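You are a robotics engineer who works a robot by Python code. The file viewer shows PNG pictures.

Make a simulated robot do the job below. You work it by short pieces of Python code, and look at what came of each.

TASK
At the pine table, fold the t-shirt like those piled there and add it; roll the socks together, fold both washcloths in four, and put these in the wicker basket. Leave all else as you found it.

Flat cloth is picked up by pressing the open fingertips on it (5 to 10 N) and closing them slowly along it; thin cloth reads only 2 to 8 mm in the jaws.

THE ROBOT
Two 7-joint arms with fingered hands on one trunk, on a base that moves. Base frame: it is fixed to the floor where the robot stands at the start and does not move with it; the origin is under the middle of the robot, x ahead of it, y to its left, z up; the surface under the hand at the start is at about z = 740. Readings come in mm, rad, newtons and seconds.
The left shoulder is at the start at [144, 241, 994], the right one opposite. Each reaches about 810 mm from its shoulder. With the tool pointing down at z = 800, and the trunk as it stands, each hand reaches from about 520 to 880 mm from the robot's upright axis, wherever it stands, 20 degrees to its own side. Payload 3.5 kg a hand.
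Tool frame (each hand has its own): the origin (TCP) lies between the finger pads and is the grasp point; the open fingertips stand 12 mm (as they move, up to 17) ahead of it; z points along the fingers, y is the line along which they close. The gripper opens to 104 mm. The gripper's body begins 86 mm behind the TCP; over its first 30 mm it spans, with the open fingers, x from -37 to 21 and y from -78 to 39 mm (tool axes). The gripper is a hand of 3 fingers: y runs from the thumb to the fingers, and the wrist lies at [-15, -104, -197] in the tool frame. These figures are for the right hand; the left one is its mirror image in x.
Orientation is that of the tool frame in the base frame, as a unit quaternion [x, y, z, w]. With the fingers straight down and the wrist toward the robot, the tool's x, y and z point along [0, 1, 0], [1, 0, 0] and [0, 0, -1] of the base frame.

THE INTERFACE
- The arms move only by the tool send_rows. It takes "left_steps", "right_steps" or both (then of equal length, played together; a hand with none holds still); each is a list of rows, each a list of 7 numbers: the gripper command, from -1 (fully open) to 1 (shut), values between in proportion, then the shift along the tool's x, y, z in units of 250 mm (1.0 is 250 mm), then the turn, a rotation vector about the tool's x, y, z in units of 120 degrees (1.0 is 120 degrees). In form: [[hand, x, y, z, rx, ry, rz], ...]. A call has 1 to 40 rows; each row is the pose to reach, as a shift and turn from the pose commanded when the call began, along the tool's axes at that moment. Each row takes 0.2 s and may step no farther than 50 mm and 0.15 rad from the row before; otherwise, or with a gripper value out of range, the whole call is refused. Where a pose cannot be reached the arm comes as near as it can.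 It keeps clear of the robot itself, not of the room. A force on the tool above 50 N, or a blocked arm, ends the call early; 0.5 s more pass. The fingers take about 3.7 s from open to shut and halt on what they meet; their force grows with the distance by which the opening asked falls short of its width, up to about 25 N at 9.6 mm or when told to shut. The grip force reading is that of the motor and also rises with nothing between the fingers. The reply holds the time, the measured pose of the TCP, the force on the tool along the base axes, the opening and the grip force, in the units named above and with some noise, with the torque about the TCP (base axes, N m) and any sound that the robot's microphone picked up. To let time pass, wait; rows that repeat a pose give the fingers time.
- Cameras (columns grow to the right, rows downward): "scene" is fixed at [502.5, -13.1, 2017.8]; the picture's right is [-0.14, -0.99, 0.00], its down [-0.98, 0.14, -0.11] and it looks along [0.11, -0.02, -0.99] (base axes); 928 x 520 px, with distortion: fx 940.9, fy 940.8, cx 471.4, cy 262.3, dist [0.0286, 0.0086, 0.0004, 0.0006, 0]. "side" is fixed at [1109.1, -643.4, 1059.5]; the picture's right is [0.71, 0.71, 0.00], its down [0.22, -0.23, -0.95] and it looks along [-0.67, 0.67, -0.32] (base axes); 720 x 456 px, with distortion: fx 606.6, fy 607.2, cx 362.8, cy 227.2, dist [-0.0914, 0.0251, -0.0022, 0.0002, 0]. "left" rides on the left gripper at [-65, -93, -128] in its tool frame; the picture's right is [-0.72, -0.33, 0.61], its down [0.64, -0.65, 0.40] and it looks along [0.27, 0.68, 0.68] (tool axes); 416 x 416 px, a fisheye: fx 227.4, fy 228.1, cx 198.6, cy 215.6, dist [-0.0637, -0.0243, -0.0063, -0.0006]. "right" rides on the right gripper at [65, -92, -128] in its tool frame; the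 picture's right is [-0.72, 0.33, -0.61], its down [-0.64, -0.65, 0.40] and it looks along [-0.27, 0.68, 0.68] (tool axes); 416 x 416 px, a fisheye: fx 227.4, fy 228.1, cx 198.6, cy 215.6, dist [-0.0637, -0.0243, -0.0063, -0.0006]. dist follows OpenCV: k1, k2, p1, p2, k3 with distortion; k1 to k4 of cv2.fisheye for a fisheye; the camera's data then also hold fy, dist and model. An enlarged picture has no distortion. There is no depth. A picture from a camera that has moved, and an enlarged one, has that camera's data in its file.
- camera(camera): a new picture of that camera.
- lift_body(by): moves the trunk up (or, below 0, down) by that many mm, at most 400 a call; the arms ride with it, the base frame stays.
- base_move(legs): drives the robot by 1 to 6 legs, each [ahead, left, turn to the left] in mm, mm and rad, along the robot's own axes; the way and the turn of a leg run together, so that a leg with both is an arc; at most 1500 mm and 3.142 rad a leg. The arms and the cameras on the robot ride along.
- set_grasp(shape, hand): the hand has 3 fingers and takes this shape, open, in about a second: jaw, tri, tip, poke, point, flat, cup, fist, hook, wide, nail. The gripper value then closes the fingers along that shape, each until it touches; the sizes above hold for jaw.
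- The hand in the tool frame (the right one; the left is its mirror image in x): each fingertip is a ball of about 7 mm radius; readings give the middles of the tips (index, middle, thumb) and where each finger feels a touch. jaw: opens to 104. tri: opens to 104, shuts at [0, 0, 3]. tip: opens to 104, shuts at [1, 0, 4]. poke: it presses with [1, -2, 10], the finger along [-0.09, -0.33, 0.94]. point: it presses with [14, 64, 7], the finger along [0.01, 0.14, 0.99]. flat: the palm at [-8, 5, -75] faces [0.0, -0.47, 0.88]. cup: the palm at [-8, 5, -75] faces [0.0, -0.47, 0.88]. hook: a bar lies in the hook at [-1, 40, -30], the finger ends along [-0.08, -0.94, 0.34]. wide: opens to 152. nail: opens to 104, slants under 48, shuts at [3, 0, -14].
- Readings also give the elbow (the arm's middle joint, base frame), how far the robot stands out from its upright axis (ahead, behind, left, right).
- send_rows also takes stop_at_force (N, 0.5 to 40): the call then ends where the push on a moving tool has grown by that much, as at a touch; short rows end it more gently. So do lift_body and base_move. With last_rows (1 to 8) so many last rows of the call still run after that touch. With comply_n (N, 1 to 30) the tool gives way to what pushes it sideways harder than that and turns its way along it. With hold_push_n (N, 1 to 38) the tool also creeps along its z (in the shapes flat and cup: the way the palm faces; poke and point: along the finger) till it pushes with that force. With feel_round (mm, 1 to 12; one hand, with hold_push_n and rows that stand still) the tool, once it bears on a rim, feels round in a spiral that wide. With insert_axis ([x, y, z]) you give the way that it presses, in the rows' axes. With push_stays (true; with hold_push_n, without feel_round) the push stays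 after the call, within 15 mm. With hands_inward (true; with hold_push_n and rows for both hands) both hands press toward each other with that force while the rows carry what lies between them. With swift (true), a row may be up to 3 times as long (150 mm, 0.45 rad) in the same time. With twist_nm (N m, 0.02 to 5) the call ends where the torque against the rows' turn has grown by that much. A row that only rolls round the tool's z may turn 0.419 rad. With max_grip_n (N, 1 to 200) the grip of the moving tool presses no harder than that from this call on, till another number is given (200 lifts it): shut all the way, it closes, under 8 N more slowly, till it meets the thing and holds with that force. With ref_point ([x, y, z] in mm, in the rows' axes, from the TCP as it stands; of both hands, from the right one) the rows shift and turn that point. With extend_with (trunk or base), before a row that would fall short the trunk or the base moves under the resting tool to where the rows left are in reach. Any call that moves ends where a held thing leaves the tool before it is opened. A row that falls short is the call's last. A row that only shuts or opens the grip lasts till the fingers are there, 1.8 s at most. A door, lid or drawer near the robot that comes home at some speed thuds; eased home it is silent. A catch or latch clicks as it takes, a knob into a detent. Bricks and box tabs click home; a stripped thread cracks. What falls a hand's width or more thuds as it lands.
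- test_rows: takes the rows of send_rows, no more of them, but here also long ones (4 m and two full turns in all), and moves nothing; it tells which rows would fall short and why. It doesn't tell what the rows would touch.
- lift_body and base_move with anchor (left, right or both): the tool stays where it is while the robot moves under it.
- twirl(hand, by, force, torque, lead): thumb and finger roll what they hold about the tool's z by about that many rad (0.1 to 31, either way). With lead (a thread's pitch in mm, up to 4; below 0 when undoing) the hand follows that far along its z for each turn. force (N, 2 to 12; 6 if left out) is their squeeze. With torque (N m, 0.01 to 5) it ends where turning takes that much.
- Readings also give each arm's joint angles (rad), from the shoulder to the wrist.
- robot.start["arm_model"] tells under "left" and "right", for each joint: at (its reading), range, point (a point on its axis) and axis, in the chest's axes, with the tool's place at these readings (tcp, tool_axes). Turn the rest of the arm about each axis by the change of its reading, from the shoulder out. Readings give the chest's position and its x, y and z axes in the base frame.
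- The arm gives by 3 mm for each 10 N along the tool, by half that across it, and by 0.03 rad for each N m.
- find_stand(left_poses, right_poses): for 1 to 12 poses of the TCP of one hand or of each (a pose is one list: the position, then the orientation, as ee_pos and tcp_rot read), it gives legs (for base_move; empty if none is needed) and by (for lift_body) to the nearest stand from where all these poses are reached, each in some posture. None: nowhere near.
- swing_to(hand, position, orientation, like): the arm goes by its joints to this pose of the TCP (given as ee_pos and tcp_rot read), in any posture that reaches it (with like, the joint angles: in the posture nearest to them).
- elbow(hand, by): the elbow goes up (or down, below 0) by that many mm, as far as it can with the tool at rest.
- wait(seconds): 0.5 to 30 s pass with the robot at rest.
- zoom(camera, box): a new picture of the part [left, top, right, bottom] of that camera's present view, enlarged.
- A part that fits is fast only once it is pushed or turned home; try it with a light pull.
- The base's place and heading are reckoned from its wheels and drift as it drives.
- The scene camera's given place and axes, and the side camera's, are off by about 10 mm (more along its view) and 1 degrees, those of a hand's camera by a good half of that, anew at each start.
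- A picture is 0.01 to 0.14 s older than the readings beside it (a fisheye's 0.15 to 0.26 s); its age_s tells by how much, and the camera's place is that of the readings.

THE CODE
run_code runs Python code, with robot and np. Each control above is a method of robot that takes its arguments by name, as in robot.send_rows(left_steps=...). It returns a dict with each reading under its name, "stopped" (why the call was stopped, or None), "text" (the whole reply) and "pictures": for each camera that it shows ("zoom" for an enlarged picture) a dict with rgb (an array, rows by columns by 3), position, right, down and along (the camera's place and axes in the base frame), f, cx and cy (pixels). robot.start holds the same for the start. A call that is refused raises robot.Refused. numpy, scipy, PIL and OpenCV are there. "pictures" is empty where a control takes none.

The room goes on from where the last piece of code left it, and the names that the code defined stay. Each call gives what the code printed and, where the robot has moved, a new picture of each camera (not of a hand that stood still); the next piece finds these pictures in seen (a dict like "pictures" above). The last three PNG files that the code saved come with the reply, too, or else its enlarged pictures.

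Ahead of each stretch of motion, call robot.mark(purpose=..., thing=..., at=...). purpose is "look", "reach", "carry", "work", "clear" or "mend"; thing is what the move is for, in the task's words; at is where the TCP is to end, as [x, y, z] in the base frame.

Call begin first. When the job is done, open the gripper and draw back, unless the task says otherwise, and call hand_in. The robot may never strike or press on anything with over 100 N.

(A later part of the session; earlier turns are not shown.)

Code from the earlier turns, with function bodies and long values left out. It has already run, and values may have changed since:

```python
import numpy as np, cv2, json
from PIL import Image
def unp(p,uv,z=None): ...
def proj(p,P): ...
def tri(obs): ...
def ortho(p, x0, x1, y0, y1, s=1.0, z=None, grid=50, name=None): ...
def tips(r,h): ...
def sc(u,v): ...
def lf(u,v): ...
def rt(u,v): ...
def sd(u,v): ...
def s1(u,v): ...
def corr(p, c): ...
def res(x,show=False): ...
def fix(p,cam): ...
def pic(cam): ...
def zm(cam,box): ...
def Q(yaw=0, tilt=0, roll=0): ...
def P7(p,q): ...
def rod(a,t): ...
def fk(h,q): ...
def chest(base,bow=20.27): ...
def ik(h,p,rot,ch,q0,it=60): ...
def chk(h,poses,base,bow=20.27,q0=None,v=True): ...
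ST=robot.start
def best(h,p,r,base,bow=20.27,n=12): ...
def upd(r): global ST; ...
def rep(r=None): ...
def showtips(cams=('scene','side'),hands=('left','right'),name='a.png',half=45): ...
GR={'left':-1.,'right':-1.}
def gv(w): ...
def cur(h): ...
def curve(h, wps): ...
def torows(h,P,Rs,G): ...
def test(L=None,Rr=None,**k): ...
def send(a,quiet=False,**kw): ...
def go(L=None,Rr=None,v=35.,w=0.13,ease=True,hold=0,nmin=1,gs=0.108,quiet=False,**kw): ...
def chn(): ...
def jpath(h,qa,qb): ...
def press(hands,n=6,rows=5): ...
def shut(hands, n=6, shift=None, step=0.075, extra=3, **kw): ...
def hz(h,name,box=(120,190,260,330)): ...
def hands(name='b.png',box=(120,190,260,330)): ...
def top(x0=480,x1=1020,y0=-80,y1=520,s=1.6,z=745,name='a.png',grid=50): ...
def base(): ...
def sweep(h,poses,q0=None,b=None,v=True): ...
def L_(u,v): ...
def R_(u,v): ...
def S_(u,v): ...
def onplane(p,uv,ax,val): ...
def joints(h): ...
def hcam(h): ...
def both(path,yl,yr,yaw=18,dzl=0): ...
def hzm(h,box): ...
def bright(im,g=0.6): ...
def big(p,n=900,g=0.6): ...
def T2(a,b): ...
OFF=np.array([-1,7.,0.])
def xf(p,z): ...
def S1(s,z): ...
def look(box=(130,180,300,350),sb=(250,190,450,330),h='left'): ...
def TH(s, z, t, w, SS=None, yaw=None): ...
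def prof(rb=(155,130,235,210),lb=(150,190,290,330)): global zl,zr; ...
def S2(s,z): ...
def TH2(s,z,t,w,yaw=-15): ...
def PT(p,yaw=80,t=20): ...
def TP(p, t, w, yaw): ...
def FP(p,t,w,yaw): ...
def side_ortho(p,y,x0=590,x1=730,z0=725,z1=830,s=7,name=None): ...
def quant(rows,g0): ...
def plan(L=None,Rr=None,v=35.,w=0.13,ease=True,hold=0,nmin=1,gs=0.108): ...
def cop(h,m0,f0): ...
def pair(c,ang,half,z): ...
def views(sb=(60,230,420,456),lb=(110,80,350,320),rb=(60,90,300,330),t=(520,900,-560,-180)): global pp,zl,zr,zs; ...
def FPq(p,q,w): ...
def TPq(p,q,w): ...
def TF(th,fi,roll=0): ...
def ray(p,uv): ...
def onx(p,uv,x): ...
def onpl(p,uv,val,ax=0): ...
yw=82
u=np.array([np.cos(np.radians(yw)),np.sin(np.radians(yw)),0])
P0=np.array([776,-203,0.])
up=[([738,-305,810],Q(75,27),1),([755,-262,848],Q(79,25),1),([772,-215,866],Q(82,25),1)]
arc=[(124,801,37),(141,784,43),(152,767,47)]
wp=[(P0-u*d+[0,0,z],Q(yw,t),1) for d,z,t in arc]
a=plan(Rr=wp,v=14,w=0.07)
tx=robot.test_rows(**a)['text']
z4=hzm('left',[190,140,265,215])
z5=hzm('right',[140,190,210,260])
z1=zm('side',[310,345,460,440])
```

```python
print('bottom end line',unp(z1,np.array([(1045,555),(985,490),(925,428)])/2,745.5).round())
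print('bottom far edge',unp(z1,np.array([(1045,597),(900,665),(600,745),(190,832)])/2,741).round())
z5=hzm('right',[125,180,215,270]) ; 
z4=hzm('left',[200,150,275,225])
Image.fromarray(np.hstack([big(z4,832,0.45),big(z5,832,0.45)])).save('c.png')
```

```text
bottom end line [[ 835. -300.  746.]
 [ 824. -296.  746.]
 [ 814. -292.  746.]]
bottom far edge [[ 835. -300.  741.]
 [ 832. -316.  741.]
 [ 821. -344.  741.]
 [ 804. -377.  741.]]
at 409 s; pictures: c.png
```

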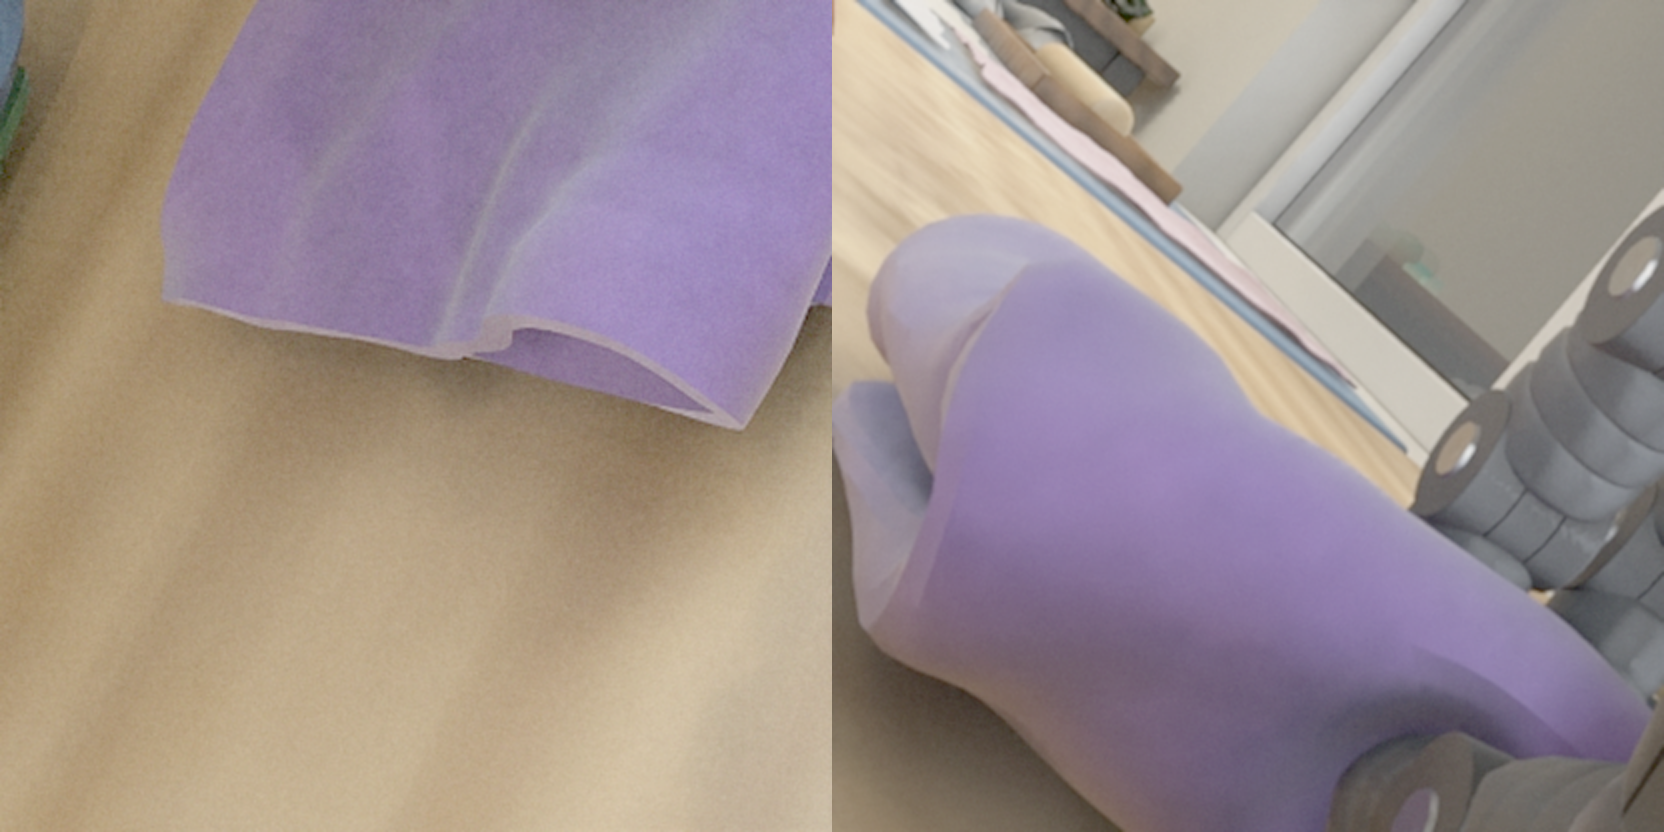

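```python
q=Q(-15,-18,-6); w=80
def IPq(p,q,w,h='left'):
    sx=-6 if h=='left' else 6
    return (np.array(p,float)-q.apply([sx,w/2+7.5,3]),q,gv(w))
pz=IPq([833,-305,768],q,w)
print('tcp',pz[0].round(),'middle',(pz[0]+q.apply([11,w/2+7.5,4])).round(),'thumb',(pz[0]+q.apply([0,-w/2-8,2])).round(),'cam',(pz[0]+q.apply([-65,-93,-128])).round())
wp=[([735,-205,860],Q(-22,-8,-3),gv(66)),(pz[0]+[2,8,35],q,gv(w)),pz]
a=plan(L=wp,v=35); tx=robot.test_rows(**a)['text']; print(len(a['left_steps']),tx[:500])
sweep('left',[(p,r) for p,r,g in wp]+[(pz[0]+[0,0,-17],q),(pz[0]+[0,35,-17],q)])
```

```text
tcp [ 792. -286.  785.] middle [ 837. -289.  765.] thumb [ 748. -273.  798.] cam [ 732. -321.  941.]
10 every row is in reach
left fingertips at the last pose, as now bent (base frame): [[821.0, -308.0, 771.0], [827.0, -292.0, 769.0], [760.0, -283.0, 793.0]]
  left [ 735 -205  860] [] err 0 margin 0.71 j6 elbow [ 505.   65. 1021.] q [ 2.01  0.49 -1.45  1.49  1.37 -1.3   0.66]
  left [ 794. -278.  820.] [] err 0 margin 0.36 j2 elbow [ 526.  -92. 1007.] q [ 1.95 -0.04 -1.4   0.59  1.42 -1.34  0.38]
  left [ 792. -286.  785.] [] err 0 margin 0.35 j2 elbow [526. -95. 987.] q [ 1.88 -0.05 -1.39  0.6   1.36 -1.3   0.4 ]
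  left [ 792. -286.  768.] [] err 0 margin 0.35 j2 elbow [526. -95. 977.] q [ 1.85 -0.05 -1.38  0.6   1.34 -1.27  0.4 ]
  left [ 792. -251.  768.] [] err 0 margin 0.48 j2 elbow [529. -55. 973.] q [ 1.84  0.08 -1.38  0.75  1.34 -1.29  0.42]
at 409 s; pictures: scene, side
```

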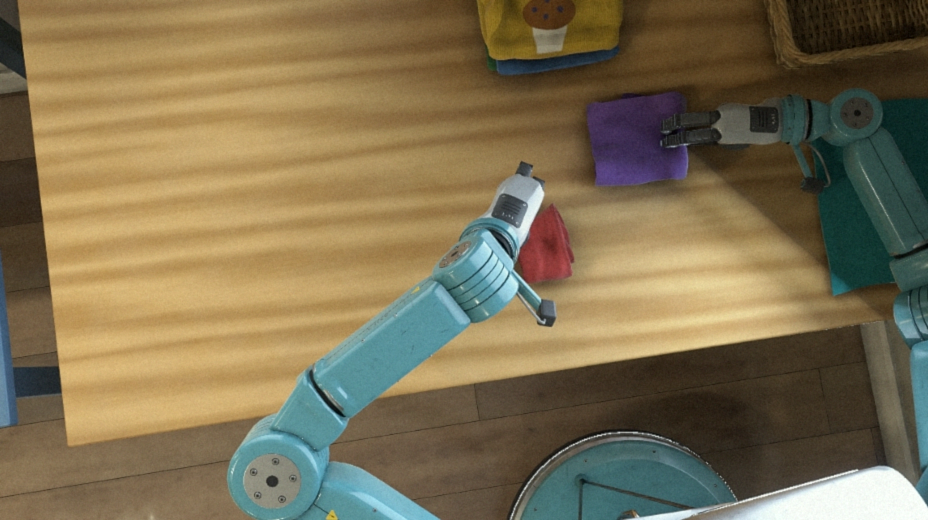

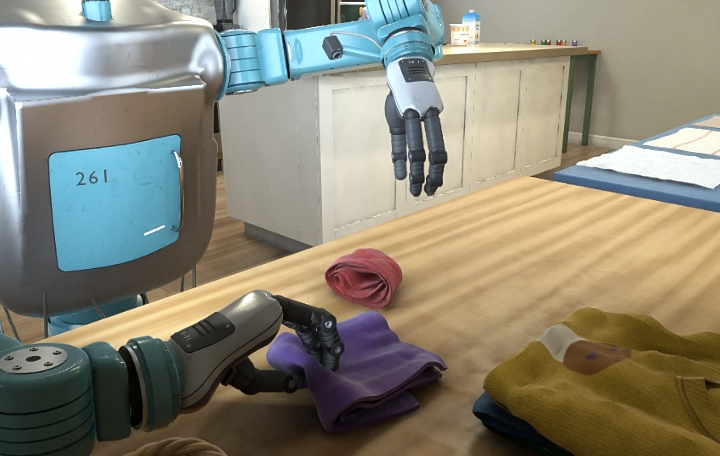

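```python
q=Q(-15,-17,8); w=78
pz=IPq([832,-305,772],q,w)
print('tcp',pz[0].round(),'middle',(pz[0]+q.apply([11,w/2+7.5,4])).round(),'thumb',(pz[0]+q.apply([0,-w/2-8,2])).round(),'cam',(pz[0]+q.apply([-65,-93,-128])).round())
wp=[([735,-205,860],Q(-22,-8,4),gv(66)),(pz[0]+[0,8,35],q,gv(w)),pz]
a=plan(L=wp,v=35); tx=robot.test_rows(**a)['text']; print(len(a['left_steps']),tx[:500])
if 'every row' in tx:
    robot.mark(purpose='reach',thing='purple washcloth: lagging bottom corner',at=list(np.round(pz[0]-OFF)))
    send(a); print(tips(ST,'left')+OFF)
    views(sb=(300,280,520,445),lb=(130,120,310,300),t=(680,900,-420,-200))
```

```text
tcp [ 791. -290.  789.] middle [ 836. -289.  773.] thumb [ 746. -280.  801.] cam [ 719. -359.  928.]
10 every row is in reach
left fingertips at the last pose, as now bent (base frame): [[821.0, -308.0, 775.0], [826.0, -292.0, 777.0], [758.0, -289.0, 796.0]]
t 411.5 stopped None base [79.7, -295.9, -0.001] chest [207.9, -297.6, 1000.7]
  left [791.9, -296.9, 788.4] w 78.8 gf 0.1 F [-0.6, -0.1, 0.9] q [ 1.97 -0.18 -1.63  0.54  1.37 -1.32  0.47] elb [519.0, -140.0, 1005.0]
  right [755.8, -360.8, 767.1] w 12.0 gf 16.0 F [-0.7, 3.3, -3.9] q [ 1.31  0.42 -0.84  0.96  2.32 -1.11 -1.52] elb [469.0, -643.0, 845.0]
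  >> left joints allow a turn about the tool's z of: [0.349, -0.349]
[[ 831.303 -304.375  769.941]
 [ 834.948 -287.986  772.732]
 [ 746.198 -279.749  798.499]]
at 411 s; pictures: scene, left, side, a.png, b.png, c.png
```

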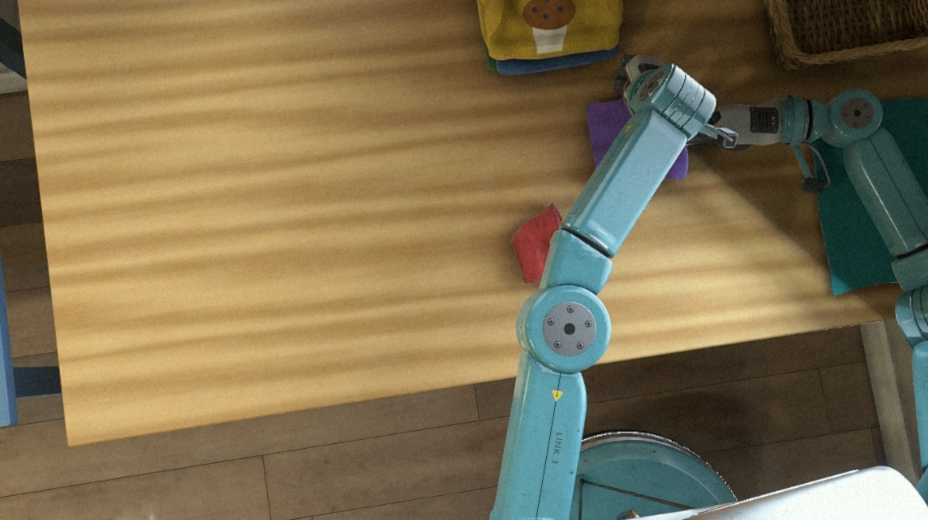

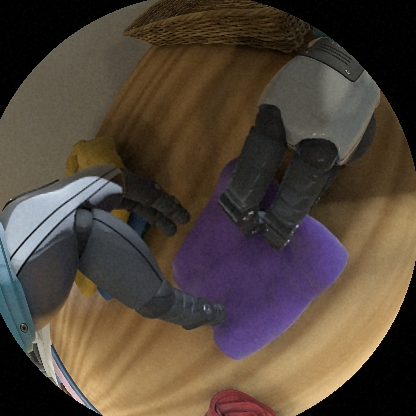

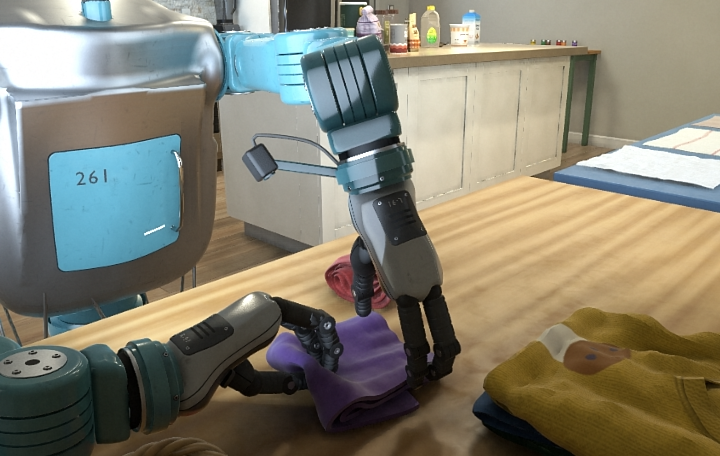

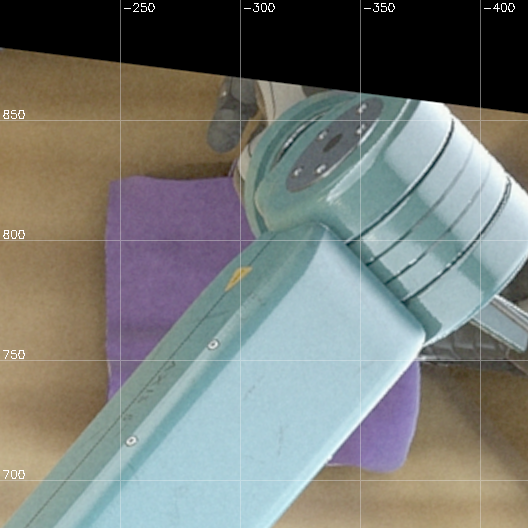

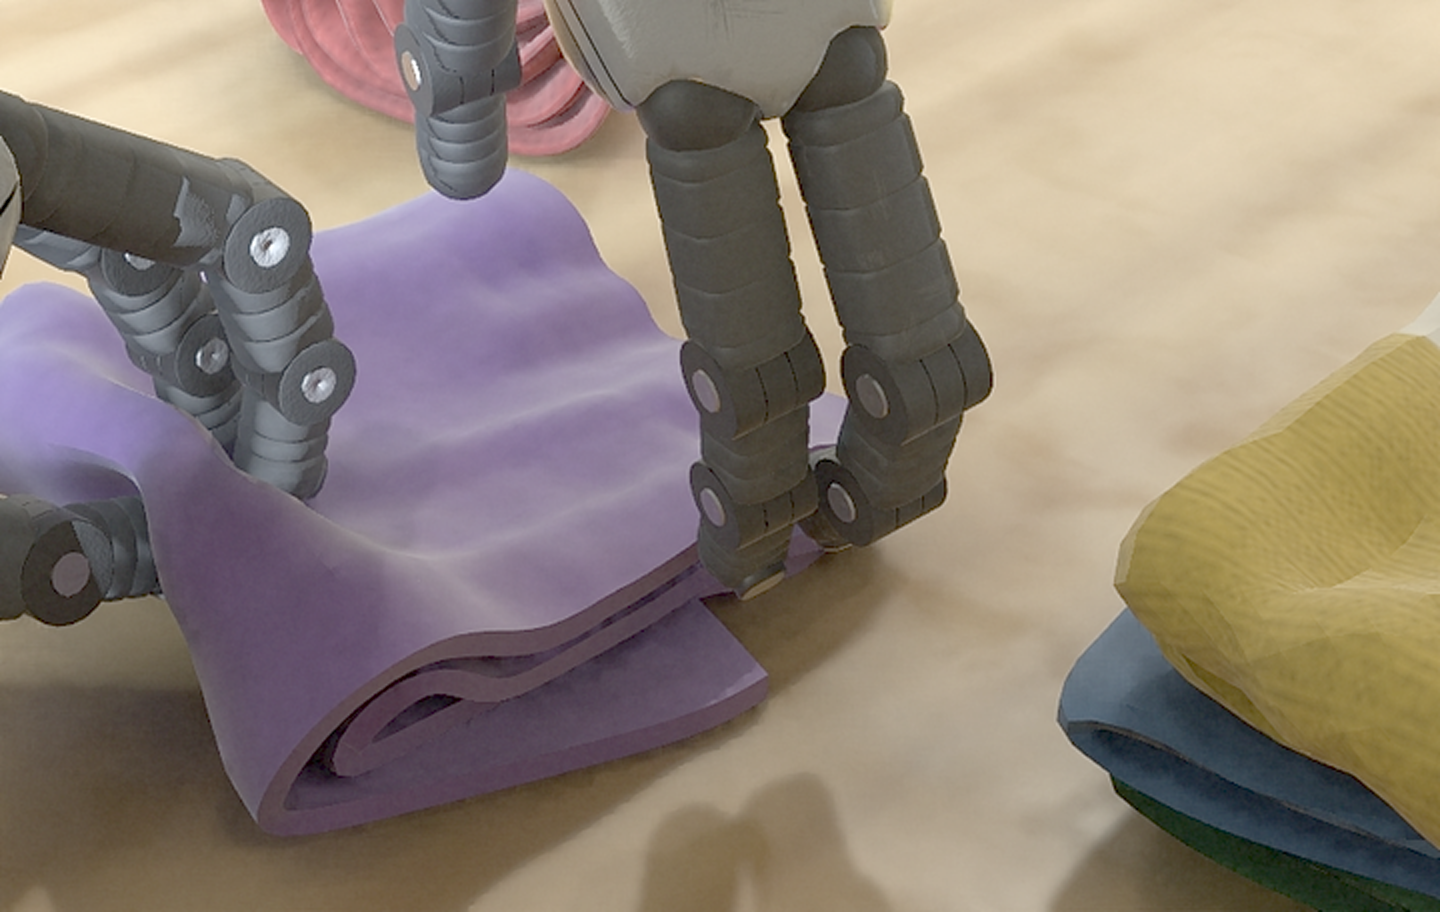

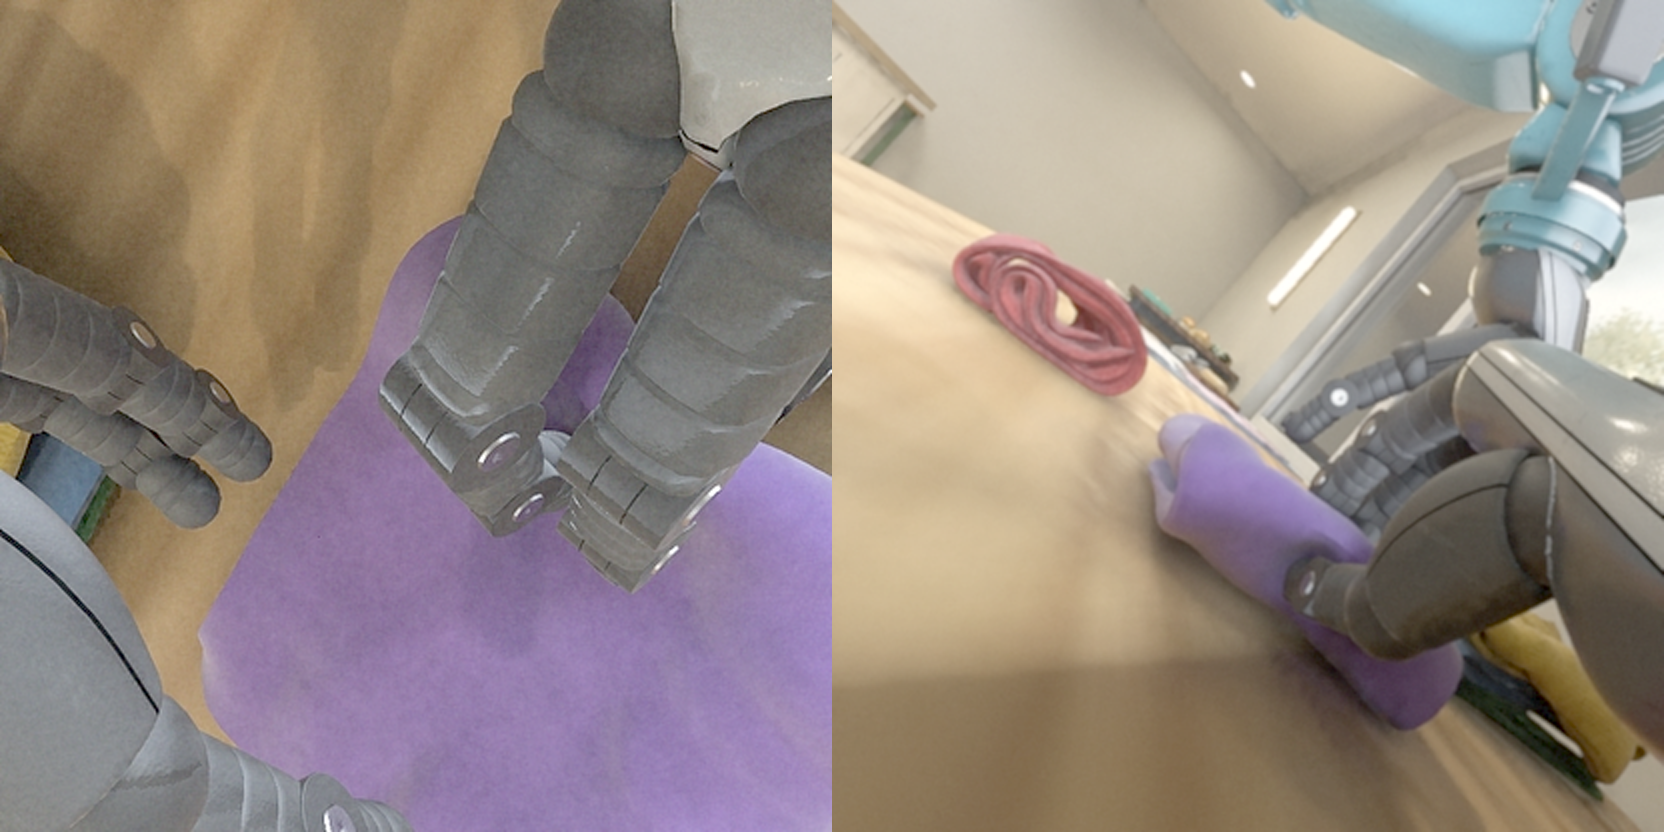

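```python
p,qq=cur('left')
robot.mark(purpose='work',thing='purple washcloth: slide the bottom corner level with the others',at=list(np.round(p+[-4,38,-19]-OFF)))
go(L=[(p+[-1,-2,-10],q,GR['left']),(p+[-2,-2,-21],q,GR['left'])],v=6,stop_at_force=3.5)
print(tips(ST,'left')+OFF)
d=cur('left')[1].inv().apply([-2,36,0])/250
send({'left_steps':[[GR['left'],*(d*t),0,0,0] for t in(0,0.08,0.22,0.38,0.54,0.7,0.86,0.96,1)]},hold_push_n=3)
print(tips(ST,'left')+OFF)
views(sb=(300,280,520,445),lb=(130,120,310,300),t=(680,900,-420,-200))
```

```text
t 413.1 stopped None base [79.7, -295.9, -0.001] chest [207.9, -297.6, 1000.8]
  left [790.0, -298.8, 768.0] w 78.8 gf 0.0 F [-0.3, -0.3, 1.9] q [ 1.93 -0.17 -1.64  0.56  1.35 -1.29  0.5 ] elb [519.0, -137.0, 994.0]
  right [755.7, -360.8, 767.1] w 12.0 gf 16.3 F [-0.8, 3.2, -3.9] q [ 1.31  0.42 -0.84  0.96  2.32 -1.11 -1.52] elb [469.0, -643.0, 845.0]
  >> left joints allow a turn about the tool's z of: [0.349, -0.349]
[[ 829.451 -306.291  749.658]
 [ 833.092 -289.902  752.454]
 [ 744.273 -281.634  777.972]]
t 415.4 stopped None base [79.7, -295.9, -0.001] chest [208.0, -297.6, 1000.7]
  left [788.1, -262.6, 768.4] w 77.3 gf 0.1 F [-0.5, -1.3, 0.5] q [ 1.94  0.   -1.63  0.8   1.32 -1.31  0.56] elb [529.0, -87.0, 996.0]
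  right [755.8, -360.6, 767.0] w 12.0 gf 16.4 F [-0.7, 3.6, -4.0] q [ 1.31  0.42 -0.84  0.96  2.32 -1.11 -1.52] elb [469.0, -643.0, 845.0]
  >> left joints allow a turn about the tool's z of: [0.524, -0.524]
[[ 827.898 -270.289  751.353]
 [ 831.167 -253.707  752.783]
 [ 742.385 -245.436  778.429]]
at 415 s; pictures: scene, left, side, a.png, b.png, c.png
```

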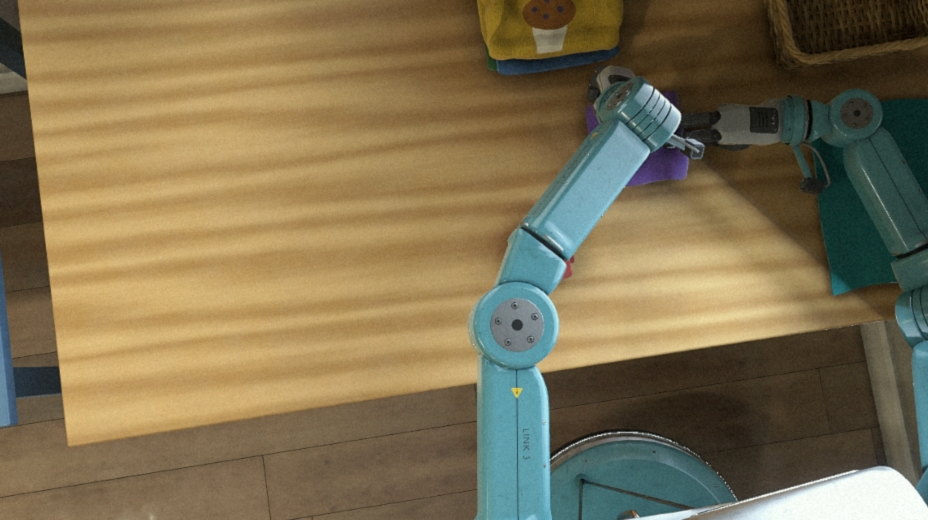

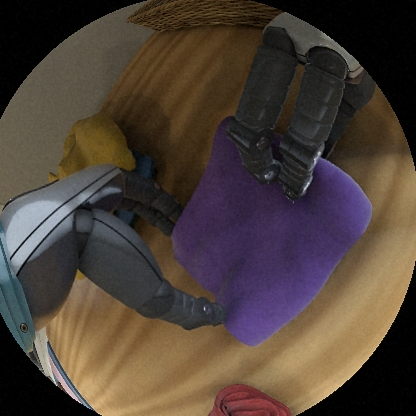

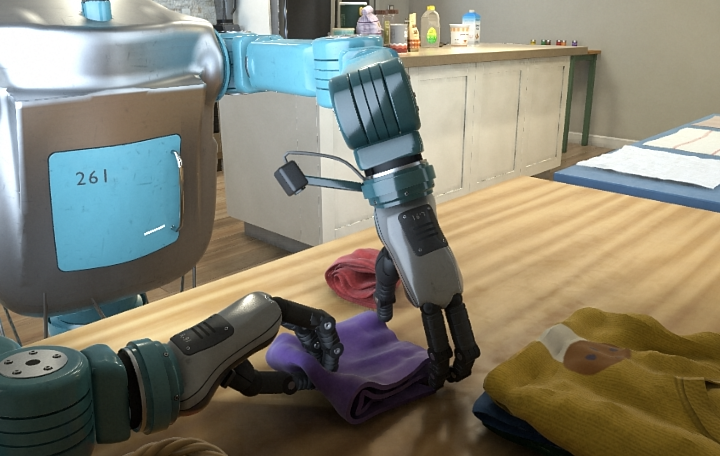

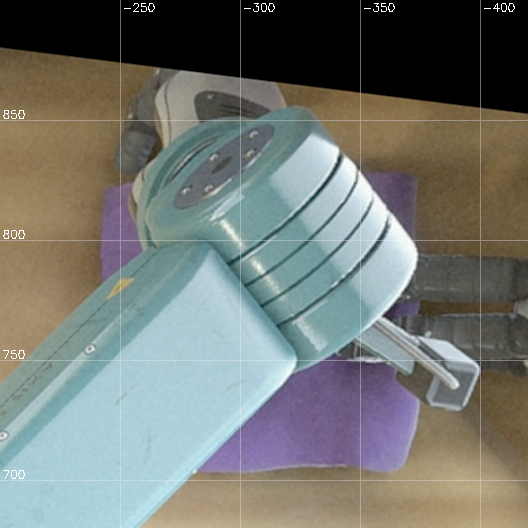

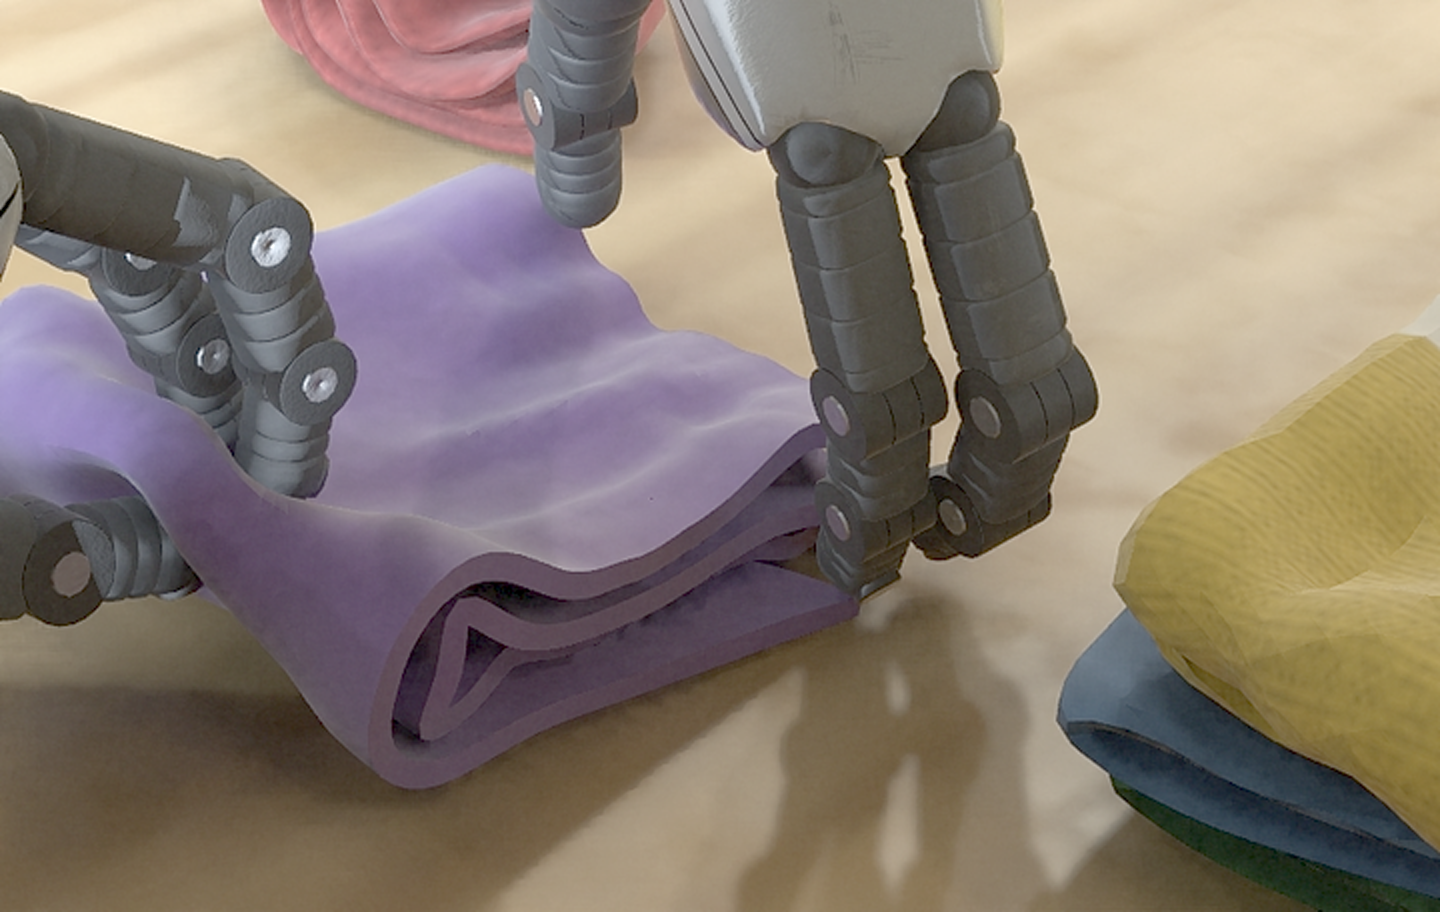

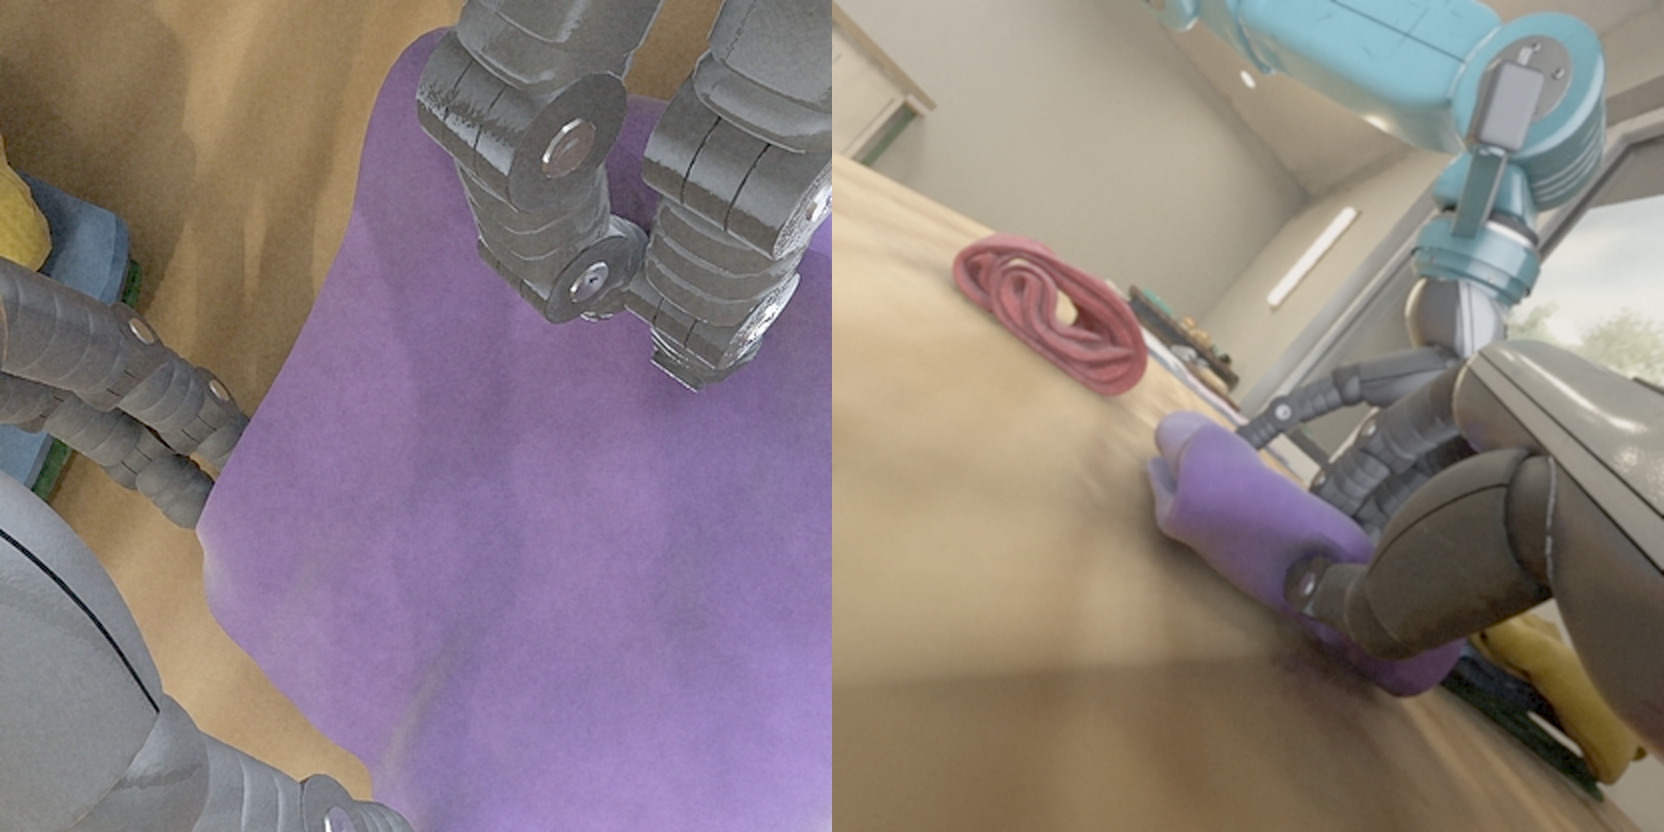

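```python
T=tips(ST,'right')+OFF; f0=T[:2].mean(0); print(f0)
p,qq=cur('left')
robot.mark(purpose='work',thing='purple washcloth: smooth the fold over',at=[752,-385,764])
def FR(pos,t,w):  # middle of the two fingertips
    qq=Q(82,t); return (np.array(pos,float)-qq.apply([-2.5,w/2+7.5,3.5]),qq,gv(w))
pl=(p+[0,-2,-2],q,GR['left'])
go(L=[pl],Rr=[FR(f0+[0,0,-1],44,24)],v=4,gs=0.12,hold=1)
print(tips(ST,'right')+OFF)
go(Rr=[FR(f0+[-1,-10,-3],36,27),FR(f0+[-3,-26,-6],27,30)],v=7,w=0.07)
print(tips(ST,'right')+OFF,tips(ST,'left')+OFF)
views(sb=(260,280,500,450),lb=(150,90,390,330),t=(680,900,-420,-200))
```

```text
[ 758.184 -341.978  774.943]
t 417.4 stopped None base [79.7, -295.9, -0.001] chest [207.6, -297.5, 1000.8]
  left [788.1, -264.6, 766.9] w 77.3 gf 0.1 F [-0.3, 0.3, 2.9] q [ 1.93 -0.01 -1.63  0.78  1.32 -1.31  0.56] elb [528.0, -90.0, 995.0]
  right [754.9, -365.0, 764.2] w 23.9 gf 0.2 F [-0.3, 3.4, -1.1] q [ 1.32  0.43 -0.86  0.96  2.3  -1.12 -1.5 ] elb [470.0, -645.0, 850.0]
  >> left joints allow a turn about the tool's z of: [0.524, -0.524] | right joints allow a turn about the tool's z of: [0.698, -0.349]
[[ 750.448 -341.227  773.581]
 [ 767.113 -342.631  774.823]
 [ 752.288 -368.93   749.468]]
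t 419.1 stopped None base [79.7, -295.9, -0.001] chest [207.3, -297.4, 1000.9]
  left [787.7, -264.8, 767.2] w 77.9 gf 0.0 F [-0.6, 0.0, 3.3] q [ 1.93 -0.01 -1.63  0.78  1.32 -1.31  0.56] elb [528.0, -90.0, 995.0]
  right [750.1, -395.0, 763.8] w 30.7 gf 0.1 F [-0.6, 4.9, 2.8] q [ 1.46  0.53 -1.01  1.1   2.09 -1.1  -1.22] elb [476.0, -671.0, 885.0]
  >> right joints allow a turn about the tool's z of: [0.698, -0.524]
[[ 747.558 -365.914  770.683]
 [ 762.946 -368.504  770.924]
 [ 747.141 -407.672  749.916]] [[ 827.324 -272.231  749.049]
 [ 830.744 -255.843  751.526]
 [ 741.979 -247.708  777.272]]
at 419 s; pictures: scene, right, side, a.png, b.png, c.png
```

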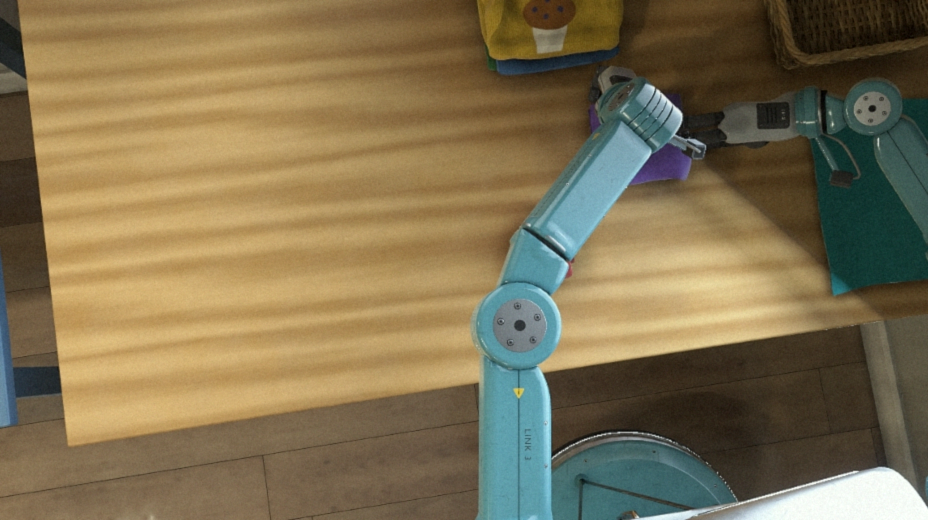

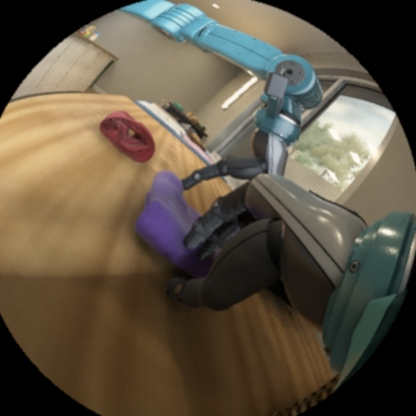

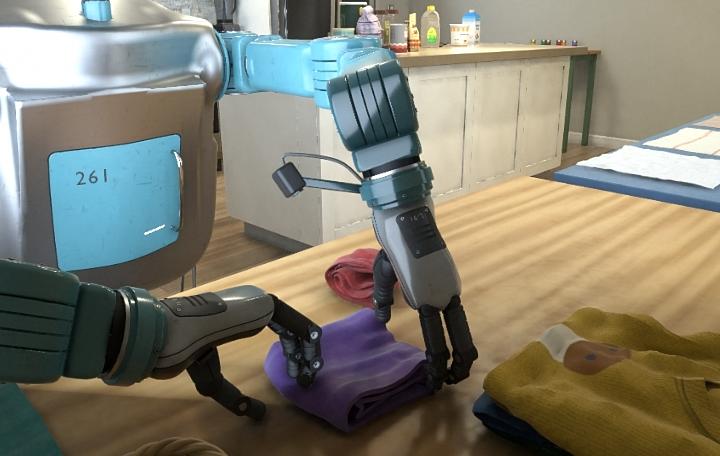

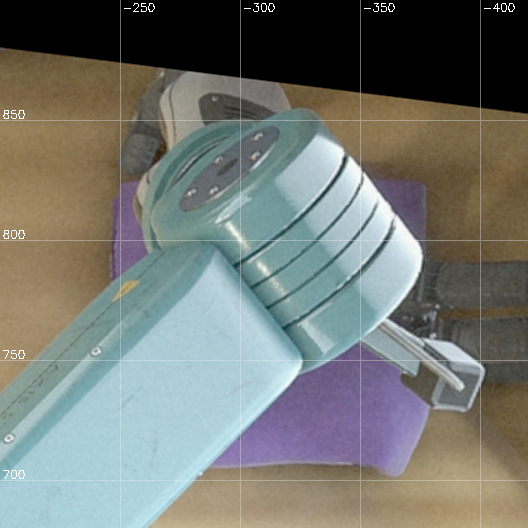

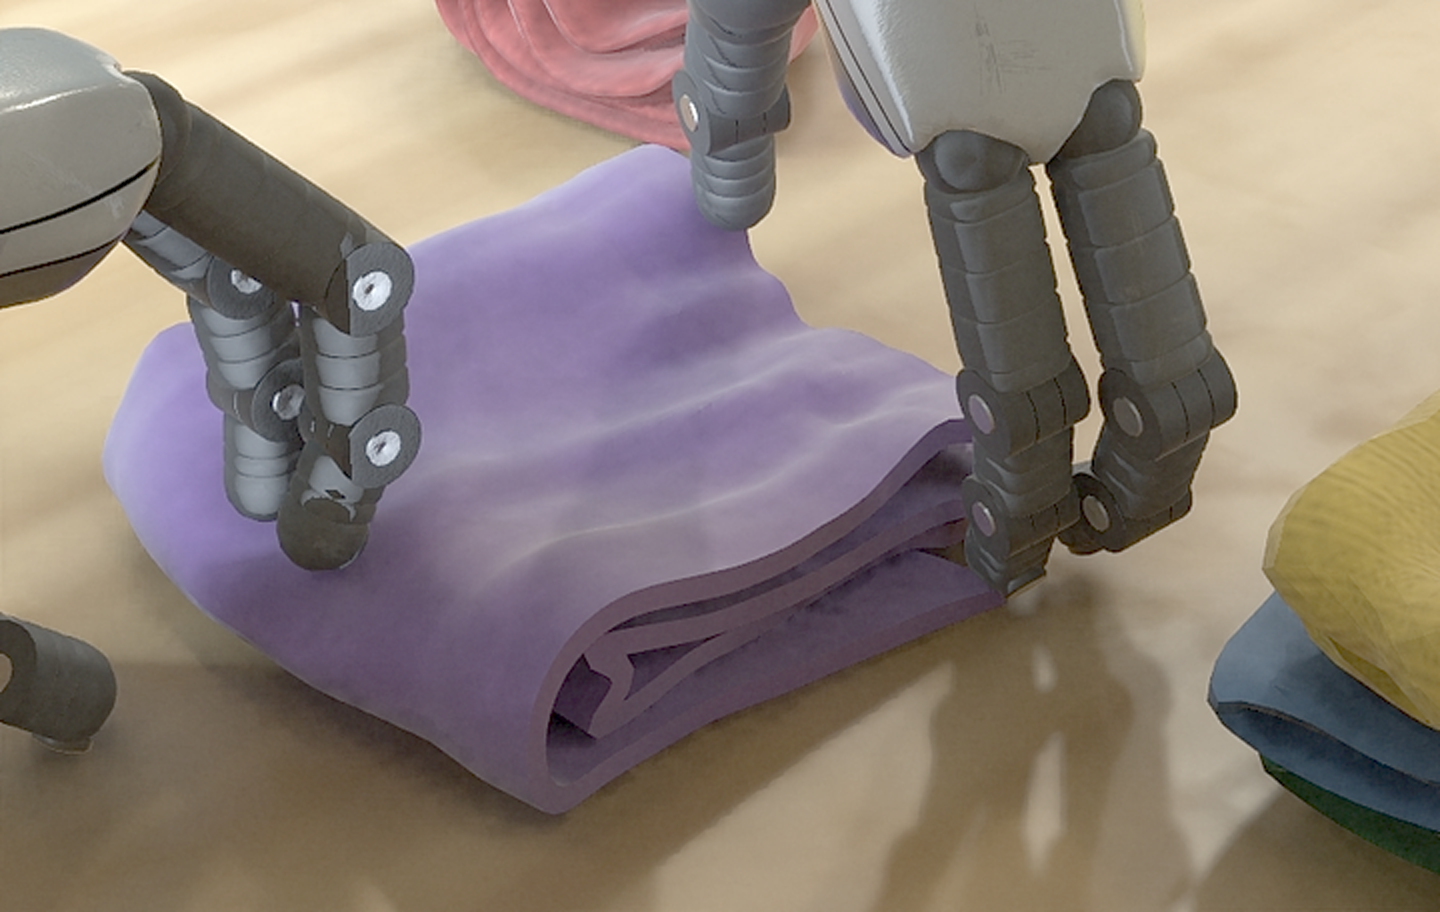

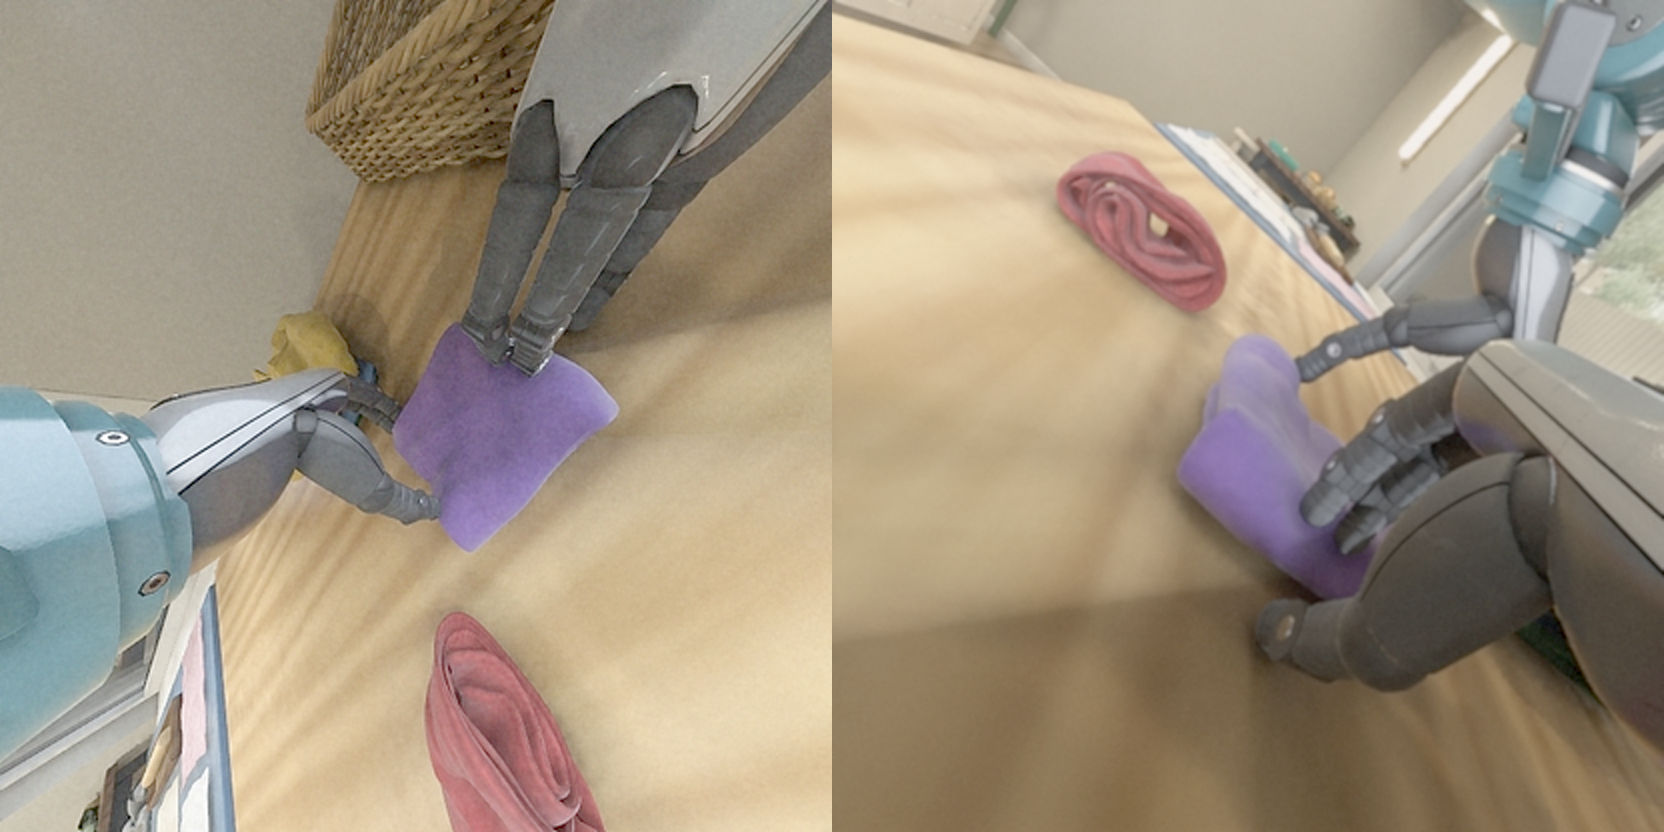

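```python
def FR(pos,t,w,yaw=82):
    qq=Q(yaw,t); return (np.array(pos,float)-qq.apply([-2.5,w/2+7.5,3.5]),qq,gv(w))
wp=[FR([762,-364,786],24,30,78),FR([790,-348,788],19,30,72),FR([806,-338,778],17,30,68),FR([806,-346,770],16,30,68),FR([804,-360,766],15,30,68),FR([803,-371,763],15,30,68)]
a=plan(Rr=wp,v=9,w=0.08); tx=robot.test_rows(**a)['text']; print(len(a['right_steps']),tx[:300])
if 'every row' in tx:
    robot.mark(purpose='work',thing='purple washcloth: smooth the fold down',at=list(np.round(wp[-1][0]-OFF)))
    send(a); print(tips(ST,'right')+OFF,tips(ST,'left')+OFF)
    views(sb=(260,280,500,450),lb=(150,110,350,310),t=(680,900,-420,-200))
```

```text
14 every row is in reach
right fingertips at the last pose, as now bent (base frame): [[796.0, -376.0, 760.0], [812.0, -382.0, 760.0], [785.0, -420.0, 749.0]]
t 422.4 stopped None base [79.7, -295.9, -0.001] chest [207.0, -297.6, 1001.7]
  left [787.9, -265.1, 767.4] w 79.2 gf 0.3 F [-0.3, -0.6, 4.6] q [ 1.93 -0.01 -1.63  0.78  1.32 -1.3   0.56] elb [528.0, -90.0, 995.0]
  right [793.3, -398.7, 758.8] w 30.9 gf 0.0 F [0.1, 2.0, 0.6] q [ 1.6   0.49 -1.18  1.06  1.85 -0.95 -0.88] elb [493.0, -657.0, 916.0]
  >> right joints allow a turn about the tool's z of: [1.92, -0.524]
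[[ 795.087 -369.168  760.784]
 [ 810.787 -375.148  761.404]
 [ 785.105 -409.773  751.022]] [[ 827.52  -272.587  749.282]
 [ 830.967 -256.207  751.783]
 [ 742.185 -247.936  777.429]]
at 422 s; pictures: scene, right, side, a.png, b.png, c.png
```

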